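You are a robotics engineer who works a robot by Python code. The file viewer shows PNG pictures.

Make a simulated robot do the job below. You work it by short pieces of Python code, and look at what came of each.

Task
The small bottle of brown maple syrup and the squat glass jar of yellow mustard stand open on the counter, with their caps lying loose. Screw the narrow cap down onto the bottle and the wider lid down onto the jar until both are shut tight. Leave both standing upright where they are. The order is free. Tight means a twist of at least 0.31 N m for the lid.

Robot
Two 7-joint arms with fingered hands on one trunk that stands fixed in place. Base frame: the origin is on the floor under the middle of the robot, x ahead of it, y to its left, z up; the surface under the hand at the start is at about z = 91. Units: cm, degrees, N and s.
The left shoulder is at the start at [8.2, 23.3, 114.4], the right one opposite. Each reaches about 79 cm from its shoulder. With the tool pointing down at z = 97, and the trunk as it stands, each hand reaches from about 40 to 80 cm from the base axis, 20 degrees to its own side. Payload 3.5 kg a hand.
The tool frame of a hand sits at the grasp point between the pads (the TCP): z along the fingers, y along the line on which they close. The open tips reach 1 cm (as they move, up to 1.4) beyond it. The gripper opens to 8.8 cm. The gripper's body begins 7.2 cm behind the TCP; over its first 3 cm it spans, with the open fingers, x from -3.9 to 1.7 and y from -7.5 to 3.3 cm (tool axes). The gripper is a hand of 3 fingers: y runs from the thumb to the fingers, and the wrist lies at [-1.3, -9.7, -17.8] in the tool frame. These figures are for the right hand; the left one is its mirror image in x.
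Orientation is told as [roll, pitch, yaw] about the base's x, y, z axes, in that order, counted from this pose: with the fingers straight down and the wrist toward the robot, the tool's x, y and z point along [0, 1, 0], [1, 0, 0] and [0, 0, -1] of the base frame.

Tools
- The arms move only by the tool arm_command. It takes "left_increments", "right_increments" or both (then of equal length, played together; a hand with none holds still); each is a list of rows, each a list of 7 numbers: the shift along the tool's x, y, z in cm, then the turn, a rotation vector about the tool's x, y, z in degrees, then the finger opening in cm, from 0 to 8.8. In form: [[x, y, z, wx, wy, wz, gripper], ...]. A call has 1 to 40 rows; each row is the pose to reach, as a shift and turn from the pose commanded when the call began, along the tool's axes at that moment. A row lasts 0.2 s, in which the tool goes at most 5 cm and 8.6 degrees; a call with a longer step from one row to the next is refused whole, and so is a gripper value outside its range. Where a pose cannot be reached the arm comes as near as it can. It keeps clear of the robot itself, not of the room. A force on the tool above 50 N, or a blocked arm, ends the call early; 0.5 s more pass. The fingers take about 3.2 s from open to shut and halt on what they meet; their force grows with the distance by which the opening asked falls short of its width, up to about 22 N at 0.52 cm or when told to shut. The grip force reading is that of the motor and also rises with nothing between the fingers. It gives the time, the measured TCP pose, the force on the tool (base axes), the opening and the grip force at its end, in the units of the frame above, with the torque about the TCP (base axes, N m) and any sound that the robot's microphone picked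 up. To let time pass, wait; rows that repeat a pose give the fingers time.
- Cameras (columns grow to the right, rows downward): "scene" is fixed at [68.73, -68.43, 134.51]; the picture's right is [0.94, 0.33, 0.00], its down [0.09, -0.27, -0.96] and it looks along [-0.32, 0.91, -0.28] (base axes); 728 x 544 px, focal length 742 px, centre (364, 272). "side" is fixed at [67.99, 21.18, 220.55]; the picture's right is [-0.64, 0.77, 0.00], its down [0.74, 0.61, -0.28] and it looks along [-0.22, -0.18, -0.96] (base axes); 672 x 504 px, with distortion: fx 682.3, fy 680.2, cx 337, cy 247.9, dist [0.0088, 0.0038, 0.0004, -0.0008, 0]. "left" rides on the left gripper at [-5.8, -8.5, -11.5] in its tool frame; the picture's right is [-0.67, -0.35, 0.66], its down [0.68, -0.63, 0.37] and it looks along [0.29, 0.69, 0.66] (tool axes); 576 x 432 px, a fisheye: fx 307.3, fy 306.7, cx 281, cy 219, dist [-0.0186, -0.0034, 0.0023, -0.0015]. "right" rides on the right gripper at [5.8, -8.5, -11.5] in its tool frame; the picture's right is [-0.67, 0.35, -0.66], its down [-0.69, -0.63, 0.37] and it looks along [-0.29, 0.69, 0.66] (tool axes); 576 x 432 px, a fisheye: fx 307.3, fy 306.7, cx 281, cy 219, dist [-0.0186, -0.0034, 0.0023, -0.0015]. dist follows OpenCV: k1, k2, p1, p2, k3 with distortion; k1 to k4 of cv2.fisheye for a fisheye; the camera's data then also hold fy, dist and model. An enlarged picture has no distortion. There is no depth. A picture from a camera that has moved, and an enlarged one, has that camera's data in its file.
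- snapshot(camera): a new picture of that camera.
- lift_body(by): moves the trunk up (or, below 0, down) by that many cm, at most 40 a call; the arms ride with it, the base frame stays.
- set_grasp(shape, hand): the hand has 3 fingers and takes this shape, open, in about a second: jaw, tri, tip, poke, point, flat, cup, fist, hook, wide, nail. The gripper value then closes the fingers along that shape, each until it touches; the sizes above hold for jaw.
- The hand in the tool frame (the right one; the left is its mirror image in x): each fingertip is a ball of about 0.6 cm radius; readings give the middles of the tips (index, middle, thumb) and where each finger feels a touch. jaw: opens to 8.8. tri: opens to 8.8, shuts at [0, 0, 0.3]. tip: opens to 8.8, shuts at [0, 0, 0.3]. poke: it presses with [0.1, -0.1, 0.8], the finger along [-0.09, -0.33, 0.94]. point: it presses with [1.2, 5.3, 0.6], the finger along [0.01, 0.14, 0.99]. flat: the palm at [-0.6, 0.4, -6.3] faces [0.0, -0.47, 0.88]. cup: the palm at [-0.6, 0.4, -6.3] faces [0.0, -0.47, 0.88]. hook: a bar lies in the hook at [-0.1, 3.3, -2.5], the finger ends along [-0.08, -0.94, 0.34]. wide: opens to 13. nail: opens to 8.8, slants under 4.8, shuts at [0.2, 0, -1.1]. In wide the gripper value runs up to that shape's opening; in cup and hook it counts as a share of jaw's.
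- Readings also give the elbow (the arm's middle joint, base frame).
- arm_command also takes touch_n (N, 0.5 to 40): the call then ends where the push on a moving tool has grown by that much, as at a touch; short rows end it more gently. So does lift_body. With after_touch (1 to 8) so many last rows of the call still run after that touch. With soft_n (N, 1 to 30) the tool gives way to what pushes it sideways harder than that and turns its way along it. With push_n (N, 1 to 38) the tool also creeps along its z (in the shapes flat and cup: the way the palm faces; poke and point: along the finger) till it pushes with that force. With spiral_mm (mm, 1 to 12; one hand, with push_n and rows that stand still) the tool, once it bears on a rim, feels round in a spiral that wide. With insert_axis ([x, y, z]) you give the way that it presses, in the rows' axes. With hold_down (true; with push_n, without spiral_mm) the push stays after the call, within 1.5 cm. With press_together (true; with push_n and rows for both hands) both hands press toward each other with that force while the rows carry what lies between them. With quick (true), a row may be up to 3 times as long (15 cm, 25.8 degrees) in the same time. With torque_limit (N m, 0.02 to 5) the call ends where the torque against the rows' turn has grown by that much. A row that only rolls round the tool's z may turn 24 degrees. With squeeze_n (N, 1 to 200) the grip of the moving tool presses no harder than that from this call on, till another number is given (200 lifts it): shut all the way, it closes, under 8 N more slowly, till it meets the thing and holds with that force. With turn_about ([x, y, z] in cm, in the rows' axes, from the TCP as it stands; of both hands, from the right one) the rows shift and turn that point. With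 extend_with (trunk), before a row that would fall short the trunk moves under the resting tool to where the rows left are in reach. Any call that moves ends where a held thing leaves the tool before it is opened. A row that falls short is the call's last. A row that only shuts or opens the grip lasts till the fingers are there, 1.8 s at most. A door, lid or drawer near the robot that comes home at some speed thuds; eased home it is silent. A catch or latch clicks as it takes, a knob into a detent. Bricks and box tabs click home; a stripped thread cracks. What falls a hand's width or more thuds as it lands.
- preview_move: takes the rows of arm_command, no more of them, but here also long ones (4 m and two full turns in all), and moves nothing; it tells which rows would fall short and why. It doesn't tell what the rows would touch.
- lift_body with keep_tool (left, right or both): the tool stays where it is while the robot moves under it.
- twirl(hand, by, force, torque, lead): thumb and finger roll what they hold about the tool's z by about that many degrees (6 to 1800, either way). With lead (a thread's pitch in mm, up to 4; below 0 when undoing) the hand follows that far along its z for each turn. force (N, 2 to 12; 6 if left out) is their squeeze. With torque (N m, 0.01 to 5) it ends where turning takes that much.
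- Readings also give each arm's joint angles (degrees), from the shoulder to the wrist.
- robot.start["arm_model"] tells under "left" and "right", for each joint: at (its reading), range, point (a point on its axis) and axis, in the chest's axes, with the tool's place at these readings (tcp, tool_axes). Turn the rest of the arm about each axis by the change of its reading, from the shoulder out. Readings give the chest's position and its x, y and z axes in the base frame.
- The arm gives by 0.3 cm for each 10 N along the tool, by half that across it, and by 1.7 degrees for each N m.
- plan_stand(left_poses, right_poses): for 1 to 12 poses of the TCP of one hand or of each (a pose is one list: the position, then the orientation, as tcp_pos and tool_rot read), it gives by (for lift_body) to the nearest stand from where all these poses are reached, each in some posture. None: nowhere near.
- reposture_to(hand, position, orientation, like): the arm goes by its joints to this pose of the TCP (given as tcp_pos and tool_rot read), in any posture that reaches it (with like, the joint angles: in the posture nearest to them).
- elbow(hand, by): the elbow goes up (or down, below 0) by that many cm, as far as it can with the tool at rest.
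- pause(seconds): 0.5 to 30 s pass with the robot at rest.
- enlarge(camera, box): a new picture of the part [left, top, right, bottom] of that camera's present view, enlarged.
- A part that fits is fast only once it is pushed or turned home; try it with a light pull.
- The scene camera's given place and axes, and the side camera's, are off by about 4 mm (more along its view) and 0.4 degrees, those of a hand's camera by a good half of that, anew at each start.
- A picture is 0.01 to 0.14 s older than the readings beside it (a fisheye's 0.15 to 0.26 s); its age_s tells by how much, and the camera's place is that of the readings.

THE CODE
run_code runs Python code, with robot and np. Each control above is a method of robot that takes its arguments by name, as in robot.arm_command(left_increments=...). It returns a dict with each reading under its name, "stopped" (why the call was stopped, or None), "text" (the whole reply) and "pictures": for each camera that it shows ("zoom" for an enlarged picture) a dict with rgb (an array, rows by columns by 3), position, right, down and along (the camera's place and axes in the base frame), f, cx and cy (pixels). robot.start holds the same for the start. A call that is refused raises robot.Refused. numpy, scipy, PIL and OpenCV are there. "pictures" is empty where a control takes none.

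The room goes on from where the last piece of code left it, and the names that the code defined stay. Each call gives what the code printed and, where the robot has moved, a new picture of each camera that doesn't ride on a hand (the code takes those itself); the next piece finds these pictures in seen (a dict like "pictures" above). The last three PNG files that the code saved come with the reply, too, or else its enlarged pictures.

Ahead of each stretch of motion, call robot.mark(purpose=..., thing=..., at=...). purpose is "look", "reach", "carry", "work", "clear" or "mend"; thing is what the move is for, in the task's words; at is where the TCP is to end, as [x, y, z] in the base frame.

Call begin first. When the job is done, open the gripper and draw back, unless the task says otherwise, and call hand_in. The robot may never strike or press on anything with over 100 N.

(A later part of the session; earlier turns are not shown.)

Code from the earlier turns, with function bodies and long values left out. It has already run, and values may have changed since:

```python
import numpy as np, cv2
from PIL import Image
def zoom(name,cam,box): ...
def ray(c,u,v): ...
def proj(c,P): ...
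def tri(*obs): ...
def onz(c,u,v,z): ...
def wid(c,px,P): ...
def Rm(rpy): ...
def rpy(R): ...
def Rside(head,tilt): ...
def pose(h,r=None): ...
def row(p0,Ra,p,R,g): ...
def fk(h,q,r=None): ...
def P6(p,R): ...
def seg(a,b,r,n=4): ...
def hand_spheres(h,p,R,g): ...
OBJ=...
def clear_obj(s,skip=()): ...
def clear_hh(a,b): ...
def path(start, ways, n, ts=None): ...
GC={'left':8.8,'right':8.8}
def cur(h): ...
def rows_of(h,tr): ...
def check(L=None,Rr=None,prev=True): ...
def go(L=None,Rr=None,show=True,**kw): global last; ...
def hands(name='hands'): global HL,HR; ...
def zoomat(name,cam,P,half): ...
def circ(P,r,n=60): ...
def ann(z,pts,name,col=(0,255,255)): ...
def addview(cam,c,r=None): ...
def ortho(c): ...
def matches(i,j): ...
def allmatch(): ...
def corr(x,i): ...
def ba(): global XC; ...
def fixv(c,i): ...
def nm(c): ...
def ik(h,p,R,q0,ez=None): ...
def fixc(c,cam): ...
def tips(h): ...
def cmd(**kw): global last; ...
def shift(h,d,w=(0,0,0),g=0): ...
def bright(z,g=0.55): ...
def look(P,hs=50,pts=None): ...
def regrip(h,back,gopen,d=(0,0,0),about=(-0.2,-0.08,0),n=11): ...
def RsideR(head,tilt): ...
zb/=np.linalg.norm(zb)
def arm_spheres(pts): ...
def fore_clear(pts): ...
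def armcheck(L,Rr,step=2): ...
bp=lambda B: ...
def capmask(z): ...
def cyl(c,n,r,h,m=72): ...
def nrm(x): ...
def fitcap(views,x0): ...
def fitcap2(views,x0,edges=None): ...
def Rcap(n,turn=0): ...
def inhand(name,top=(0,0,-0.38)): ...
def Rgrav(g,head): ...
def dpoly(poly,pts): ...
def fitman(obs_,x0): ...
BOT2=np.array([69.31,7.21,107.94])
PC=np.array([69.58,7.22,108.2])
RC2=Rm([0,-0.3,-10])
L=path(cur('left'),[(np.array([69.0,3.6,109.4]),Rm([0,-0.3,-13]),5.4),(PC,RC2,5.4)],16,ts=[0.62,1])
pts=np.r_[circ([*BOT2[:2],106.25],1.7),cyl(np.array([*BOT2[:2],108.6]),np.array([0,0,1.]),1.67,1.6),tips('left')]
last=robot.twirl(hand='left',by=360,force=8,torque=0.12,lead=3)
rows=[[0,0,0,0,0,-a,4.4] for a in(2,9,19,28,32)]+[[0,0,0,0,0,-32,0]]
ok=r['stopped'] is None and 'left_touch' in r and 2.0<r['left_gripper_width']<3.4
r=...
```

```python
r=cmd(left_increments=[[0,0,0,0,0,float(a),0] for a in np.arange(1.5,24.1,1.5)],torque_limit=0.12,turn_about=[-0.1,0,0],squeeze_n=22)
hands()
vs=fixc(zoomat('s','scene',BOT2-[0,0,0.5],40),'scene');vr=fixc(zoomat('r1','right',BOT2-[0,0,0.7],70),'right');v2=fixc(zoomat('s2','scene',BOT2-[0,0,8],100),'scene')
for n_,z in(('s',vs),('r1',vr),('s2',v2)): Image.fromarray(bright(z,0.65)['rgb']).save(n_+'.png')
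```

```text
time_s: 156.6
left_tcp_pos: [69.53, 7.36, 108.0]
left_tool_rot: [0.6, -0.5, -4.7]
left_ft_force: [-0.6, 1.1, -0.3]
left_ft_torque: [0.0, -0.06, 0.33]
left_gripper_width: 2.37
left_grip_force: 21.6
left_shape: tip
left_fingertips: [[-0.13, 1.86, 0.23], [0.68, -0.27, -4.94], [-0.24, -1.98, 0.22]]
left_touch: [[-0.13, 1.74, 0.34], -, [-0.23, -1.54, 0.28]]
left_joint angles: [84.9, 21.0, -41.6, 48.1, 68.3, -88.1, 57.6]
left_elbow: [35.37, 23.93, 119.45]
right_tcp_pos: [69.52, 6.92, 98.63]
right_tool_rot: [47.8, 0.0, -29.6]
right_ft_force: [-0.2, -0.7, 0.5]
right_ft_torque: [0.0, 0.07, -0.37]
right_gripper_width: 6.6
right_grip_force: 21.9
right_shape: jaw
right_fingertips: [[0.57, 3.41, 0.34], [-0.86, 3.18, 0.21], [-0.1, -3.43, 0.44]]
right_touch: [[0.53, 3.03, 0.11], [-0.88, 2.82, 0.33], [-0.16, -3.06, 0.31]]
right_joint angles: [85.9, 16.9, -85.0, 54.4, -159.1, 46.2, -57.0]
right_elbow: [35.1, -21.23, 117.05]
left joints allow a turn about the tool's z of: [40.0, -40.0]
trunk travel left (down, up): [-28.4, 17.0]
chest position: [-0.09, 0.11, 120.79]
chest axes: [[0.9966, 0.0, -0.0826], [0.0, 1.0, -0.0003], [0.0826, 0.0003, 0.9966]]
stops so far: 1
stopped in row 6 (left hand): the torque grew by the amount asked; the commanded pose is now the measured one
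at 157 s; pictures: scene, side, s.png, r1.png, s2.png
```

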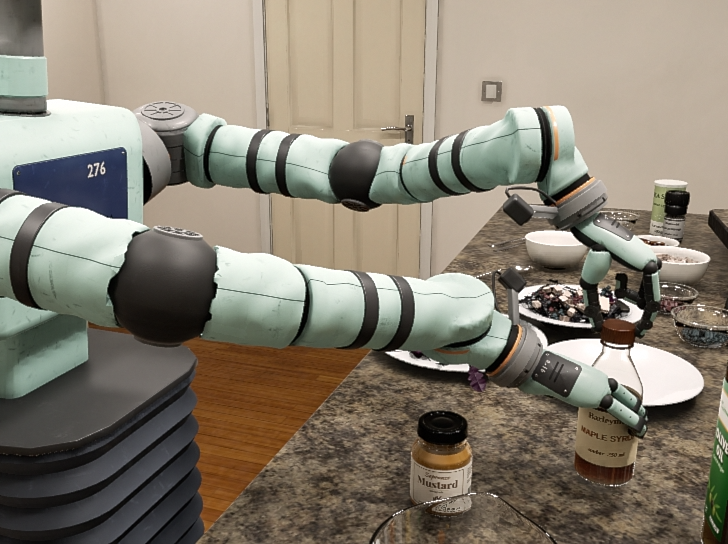

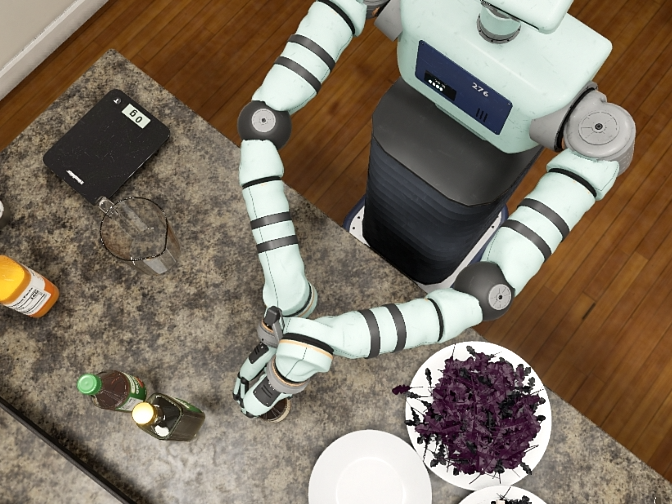

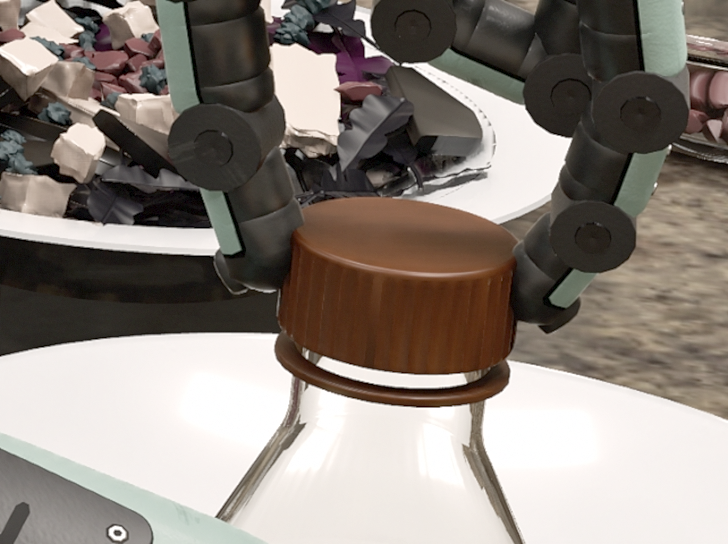

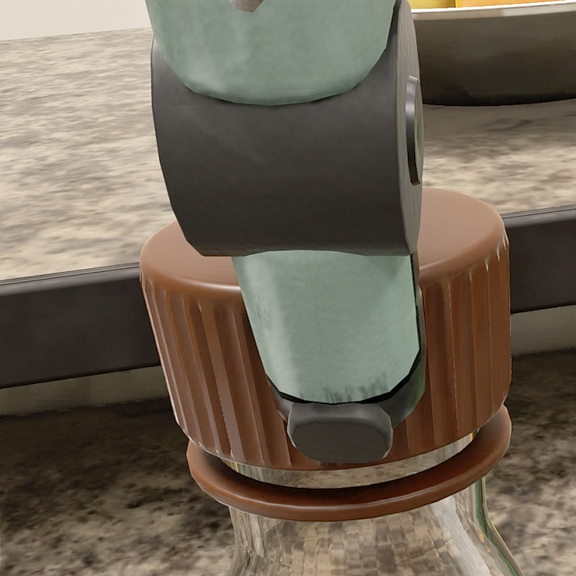

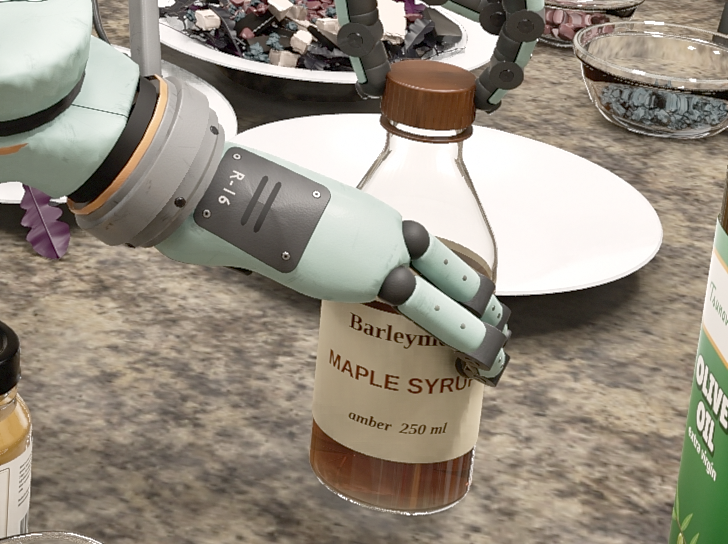

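```python
pl,Rl0=pose('left');pr,Rr0=pose('right')
OBJ['bot']=(69.5,7.3,3.15,101.5);OBJ['sh']=(69.45,7.25,2.6,103.3);OBJ['neck']=(69.45,7.25,1.7,108.35)
def retreat():
    pl,Rl0=pose('left');pr,Rr0=pose('right')
    L=path((pl,Rl0,5.6),[(pl+[-0.1,0.3,3.5],Rl0,6.5),(np.array([59,18,120]),Rl0,8.0)],16,ts=[0.25,1])
    Rr=path((pr,Rr0,8.8),[(pr-4.5*zb+[0,0,3.5],Rr0,8.8),(np.array([60,-8,112]),RsideR(58,46),8.8)],16,ts=[0.35,1])
    return L,Rr
L,Rr=retreat();check(L,Rr);armcheck(L,Rr,2)
```

```text
hand-hand 3.5 {'Lneck': 1.0, 'Lsh': 4.1, 'Rbot': 0.9, 'Rneck': 2.2, 'Rjarlid': 4.3, 'Rsh': 1.3}
left max step 2.03 0.0
right max step 1.99 0.6
every row is in reach
left fingertips at the last pose, as now bent (base frame): [[61.1, 17.8, 119.7], [59.1, 18.7, 124.9], [57.2, 18.0, 119.7]]
right fingertips at the last pose, as now bent (base frame): [[63.3, -9.1, 111.9], [62.5, -10.0, 111.0], [57.2, -6.0, 111.4]]
1 [ 86.  21. -41.  47.  69. -89.  57.] [  86.   19.  -85.   57. -159.   47.  -57.] hh 4.0 {'neck': 1.1} {'bot': 0.9, 'neck': 2.4, 'sh': 1.5} (23.1, 17.8) [ 36.  24. 120.] [ 36. -22. 118.]
3 [ 88.  21. -41.  46.  70. -90.  57.] [  87.   23.  -85.   63. -159.   49.  -57.] hh 5.3 {'neck': 2.1} {'bot': 1.3, 'neck': 2.7, 'sh': 1.8} (24.0, 18.6) [ 36.  23. 121.] [ 36. -24. 118.]
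5 [ 89.  22. -40.  47.  72. -93.  58.] [  88.   29.  -85.   71. -160.   52.  -56.] hh 6.5 {'neck': 3.7} {'bot': 2.5, 'neck': 3.9, 'sh': 3.0} (24.9, 19.4) [ 36.  24. 122.] [ 36. -27. 120.]
7 [ 88.  26. -38.  54.  75. -99.  61.] [  89.   35.  -86.   80. -159.   56.  -57.] hh 6.6 {} {} (25.0, 19.3) [ 36.  26. 122.] [ 35. -30. 122.]
9 [  86.   31.  -37.   64.   80. -106.   66.] [  92.   42.  -86.   88. -158.   60.  -57.] hh 7.9 {} {} (24.8, 18.8) [ 35.  29. 122.] [ 34. -32. 124.]
11 [  83.   37.  -35.   74.   87. -113.   72.] [  94.   48.  -86.   96. -156.   63.  -59.] hh 10.7 {} {} (24.7, 18.5) [ 35.  32. 121.] [ 33. -35. 126.]
13 [  82.   43.  -34.   82.   93. -117.   76.] [  96.   54.  -86.  102. -154.   65.  -60.] hh 14.0 {} {} (24.8, 18.7) [ 34.  35. 122.] [ 32. -37. 128.]
15 [  80.   47.  -33.   87.   97. -120.   79.] [  97.   57.  -86.  105. -152.   66.  -61.] hh 16.4 {} {} (25.1, 19.0) [ 33.  37. 122.] [ 31. -39. 129.]
at 157 s; pictures: scene, side
```

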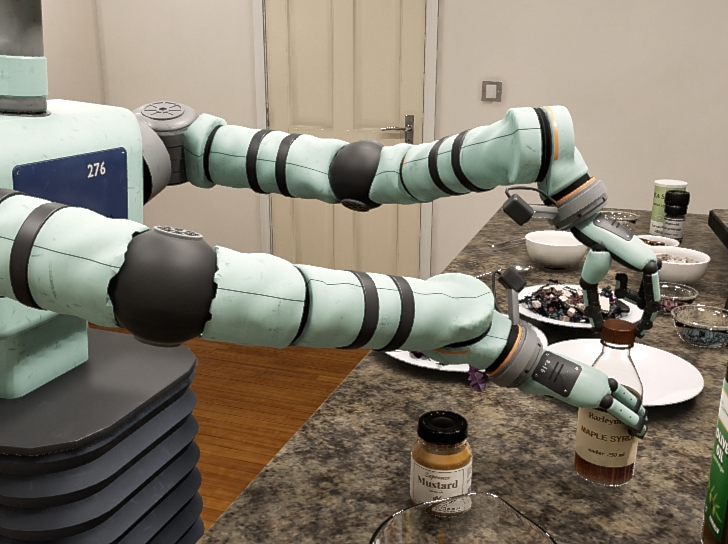

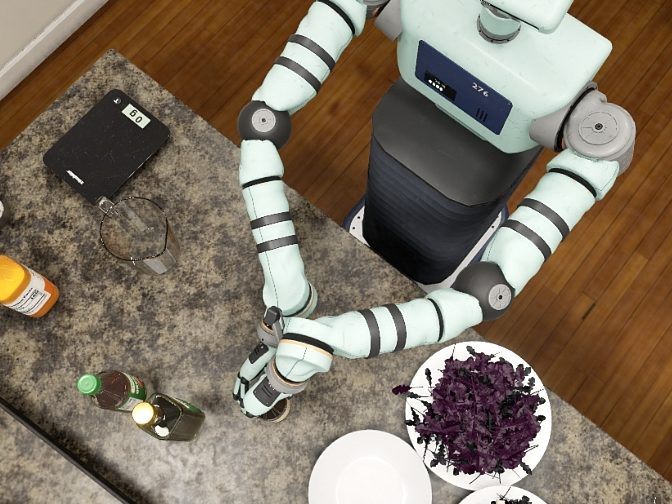

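```python
robot.mark(purpose="clear",thing="syrup bottle and its cap",at=[59,18,120])
r=cmd(left_increments=[[0,0,0,0,0,0,4.0],[0,0,0,0,0,0,5.6]],right_increments=[[0,0,0,0,0,0,0],[0,0,0,0,0,0,8.8]])
assert r['left_gripper_width']>5 and r['right_gripper_width']>8 and 'right_touch' not in r
L,Rr=retreat();r=go(L,Rr)
hands('h')
a=zoom('f1','scene',[375,392,535,512]);b=zoom('f2','scene',[495,305,728,495]);c_=zoom('f3','side',[220,250,570,504])
```

```text
time_s: 159.4
left_tcp_pos: [69.51, 7.36, 108.04]
left_tool_rot: [0.5, -0.5, -5.3]
left_ft_force: [-0.7, 0.0, 0.0]
left_mean force: [-0.36, 0.19, -0.25]
left_ft_torque: [0.01, -0.01, -0.01]
left_gripper_width: 5.44
left_grip_force: 0.1
left_shape: tip
left_fingertips: [[0.02, 3.32, 0.38], [0.69, -0.29, -3.98], [0.03, -3.44, 0.23]]
left_joint angles: [84.9, 21.0, -41.4, 48.0, 68.6, -88.0, 56.7]
left_elbow: [35.86, 24.33, 119.18]
right_tcp_pos: [69.47, 6.94, 98.64]
right_tool_rot: [47.9, -0.1, -29.0]
right_ft_force: [0.0, -0.3, -0.6]
right_mean force: [0.3, 0.22, 0.41]
right_ft_torque: [0.02, -0.01, -0.03]
right_gripper_width: 8.37
right_grip_force: 0.1
right_shape: jaw
right_fingertips: [[0.48, 4.9, 0.18], [-0.9, 4.99, 0.29], [-0.03, -5.03, 0.13]]
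right_joint angles: [85.8, 17.1, -84.9, 54.5, -159.0, 45.5, -57.3]
right_elbow: [35.06, -21.7, 117.01]
left joints allow a turn about the tool's z of: [40.0, -40.0]
right joints allow a turn about the tool's z of: [40.0, -10.0]
trunk travel left (down, up): [-28.4, 17.0]
chest position: [-0.12, 0.1, 120.79]
chest axes: [[0.9966, 0.0, -0.0823], [0.0, 1.0, -0.0003], [0.0823, 0.0003, 0.9966]]
stops so far: 1
time_s: 163.8
left_tcp_pos: [59.15, 18.13, 119.9]
left_tool_rot: [0.5, -0.5, -5.3]
left_ft_force: [-0.2, 0.2, 0.3]
left_ft_torque: [0.0, -0.02, 0.01]
left_gripper_width: 7.82
left_grip_force: 0.1
left_shape: tip
left_fingertips: [[-0.02, 4.49, 0.35], [0.69, -0.29, -3.98], [-0.04, -4.83, 0.19]]
left_joint angles: [79.6, 46.2, -31.5, 87.2, 96.8, -120.8, 78.0]
left_elbow: [32.93, 37.13, 121.55]
right_tcp_pos: [59.81, -7.88, 111.73]
right_tool_rot: [43.9, 0.0, -31.8]
right_ft_force: [0.7, -0.2, -0.6]
right_ft_torque: [0.01, 0.02, -0.02]
right_gripper_width: 8.56
right_grip_force: 0.0
right_shape: jaw
right_fingertips: [[0.48, 4.9, 0.18], [-0.9, 4.99, 0.29], [-0.02, -5.09, 0.08]]
right_joint angles: [96.8, 57.5, -85.8, 106.4, -153.1, 66.2, -60.9]
right_elbow: [30.63, -39.25, 128.72]
left joints allow a turn about the tool's z of: [90.0, -100.0]
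right joints allow a turn about the tool's z of: [270.0, -20.0]
trunk travel left (down, up): [-28.4, 17.0]
chest position: [-0.26, -0.0, 120.83]
chest axes: [[0.9967, 0.0, -0.0818], [0.0, 1.0, -0.0001], [0.0818, 0.0001, 0.9967]]
stops so far: 1
at 164 s; pictures: scene, side, f1.png, f2.png, f3.png
```

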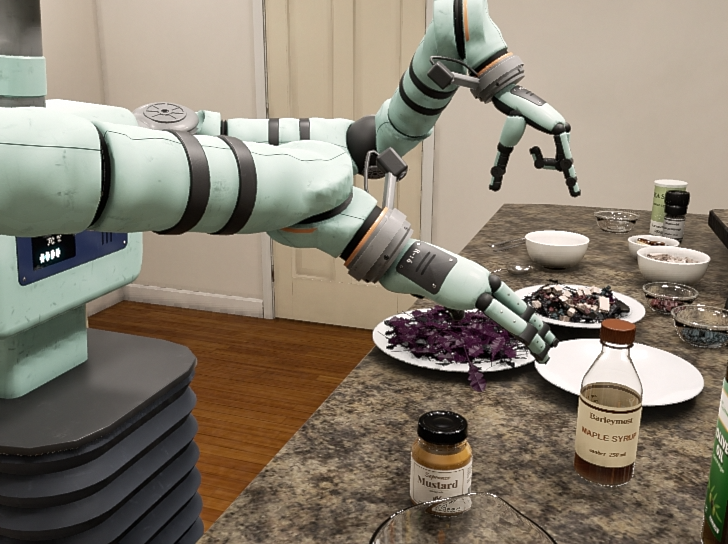

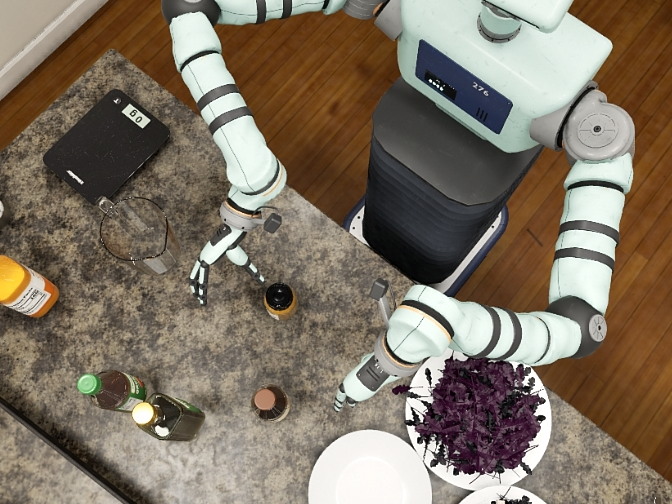

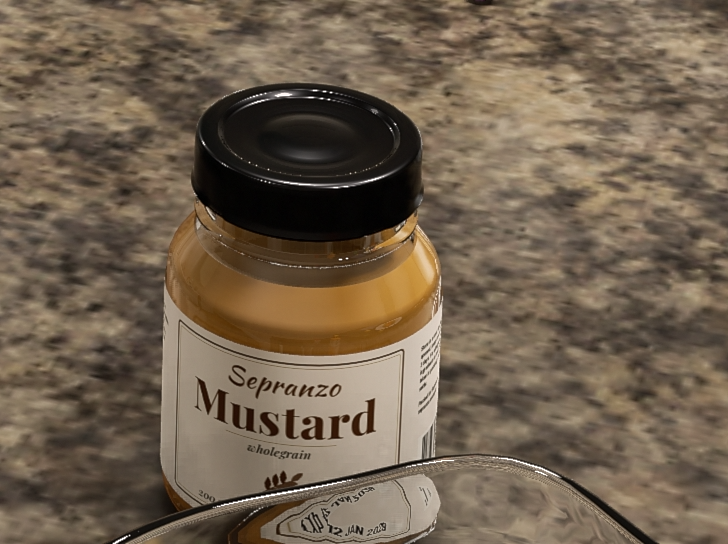

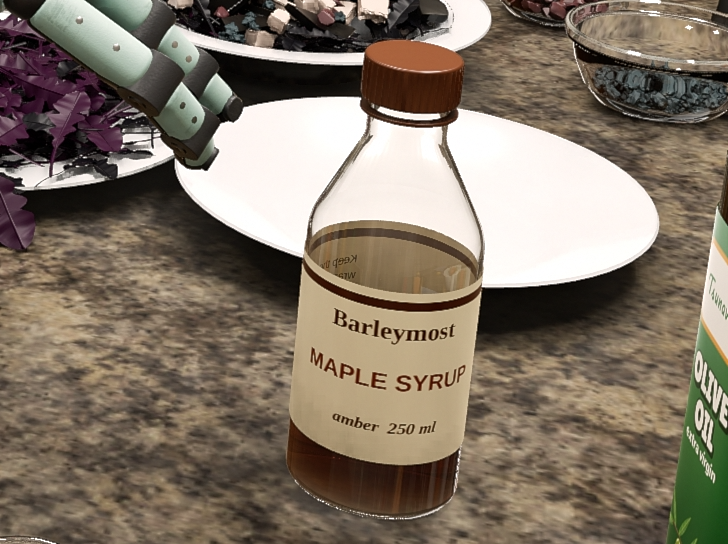

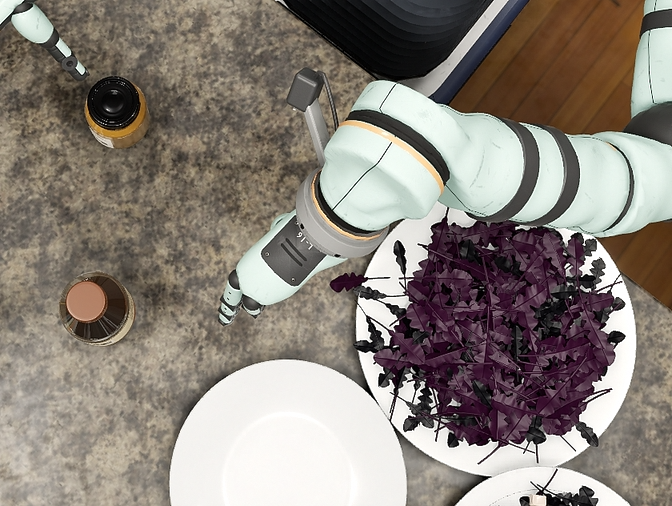

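```python
A,B,C=fixc(a,'scene'),fixc(b,'scene'),fixc(c_,'side')
print('lid top',tri((A,309,136),(C,113,100)),'start rim',[54.24,-3.88,99.75])
print('cap top',tri((B,414,57),(C,85,299)),'start rim',[69.59,7.38,107.94])
```

```text
lid top (array([ 54.13,  -4.  , 100.13]), [0.02, 0.02]) start rim [54.24, -3.88, 99.75]
cap top (array([ 69.42,   7.03, 108.32]), [0.02, 0.02]) start rim [69.59, 7.38, 107.94]
at 164 s; pictures: none, as the robot has not moved
```

Request:
hand_in()

```text
Handed in.
```

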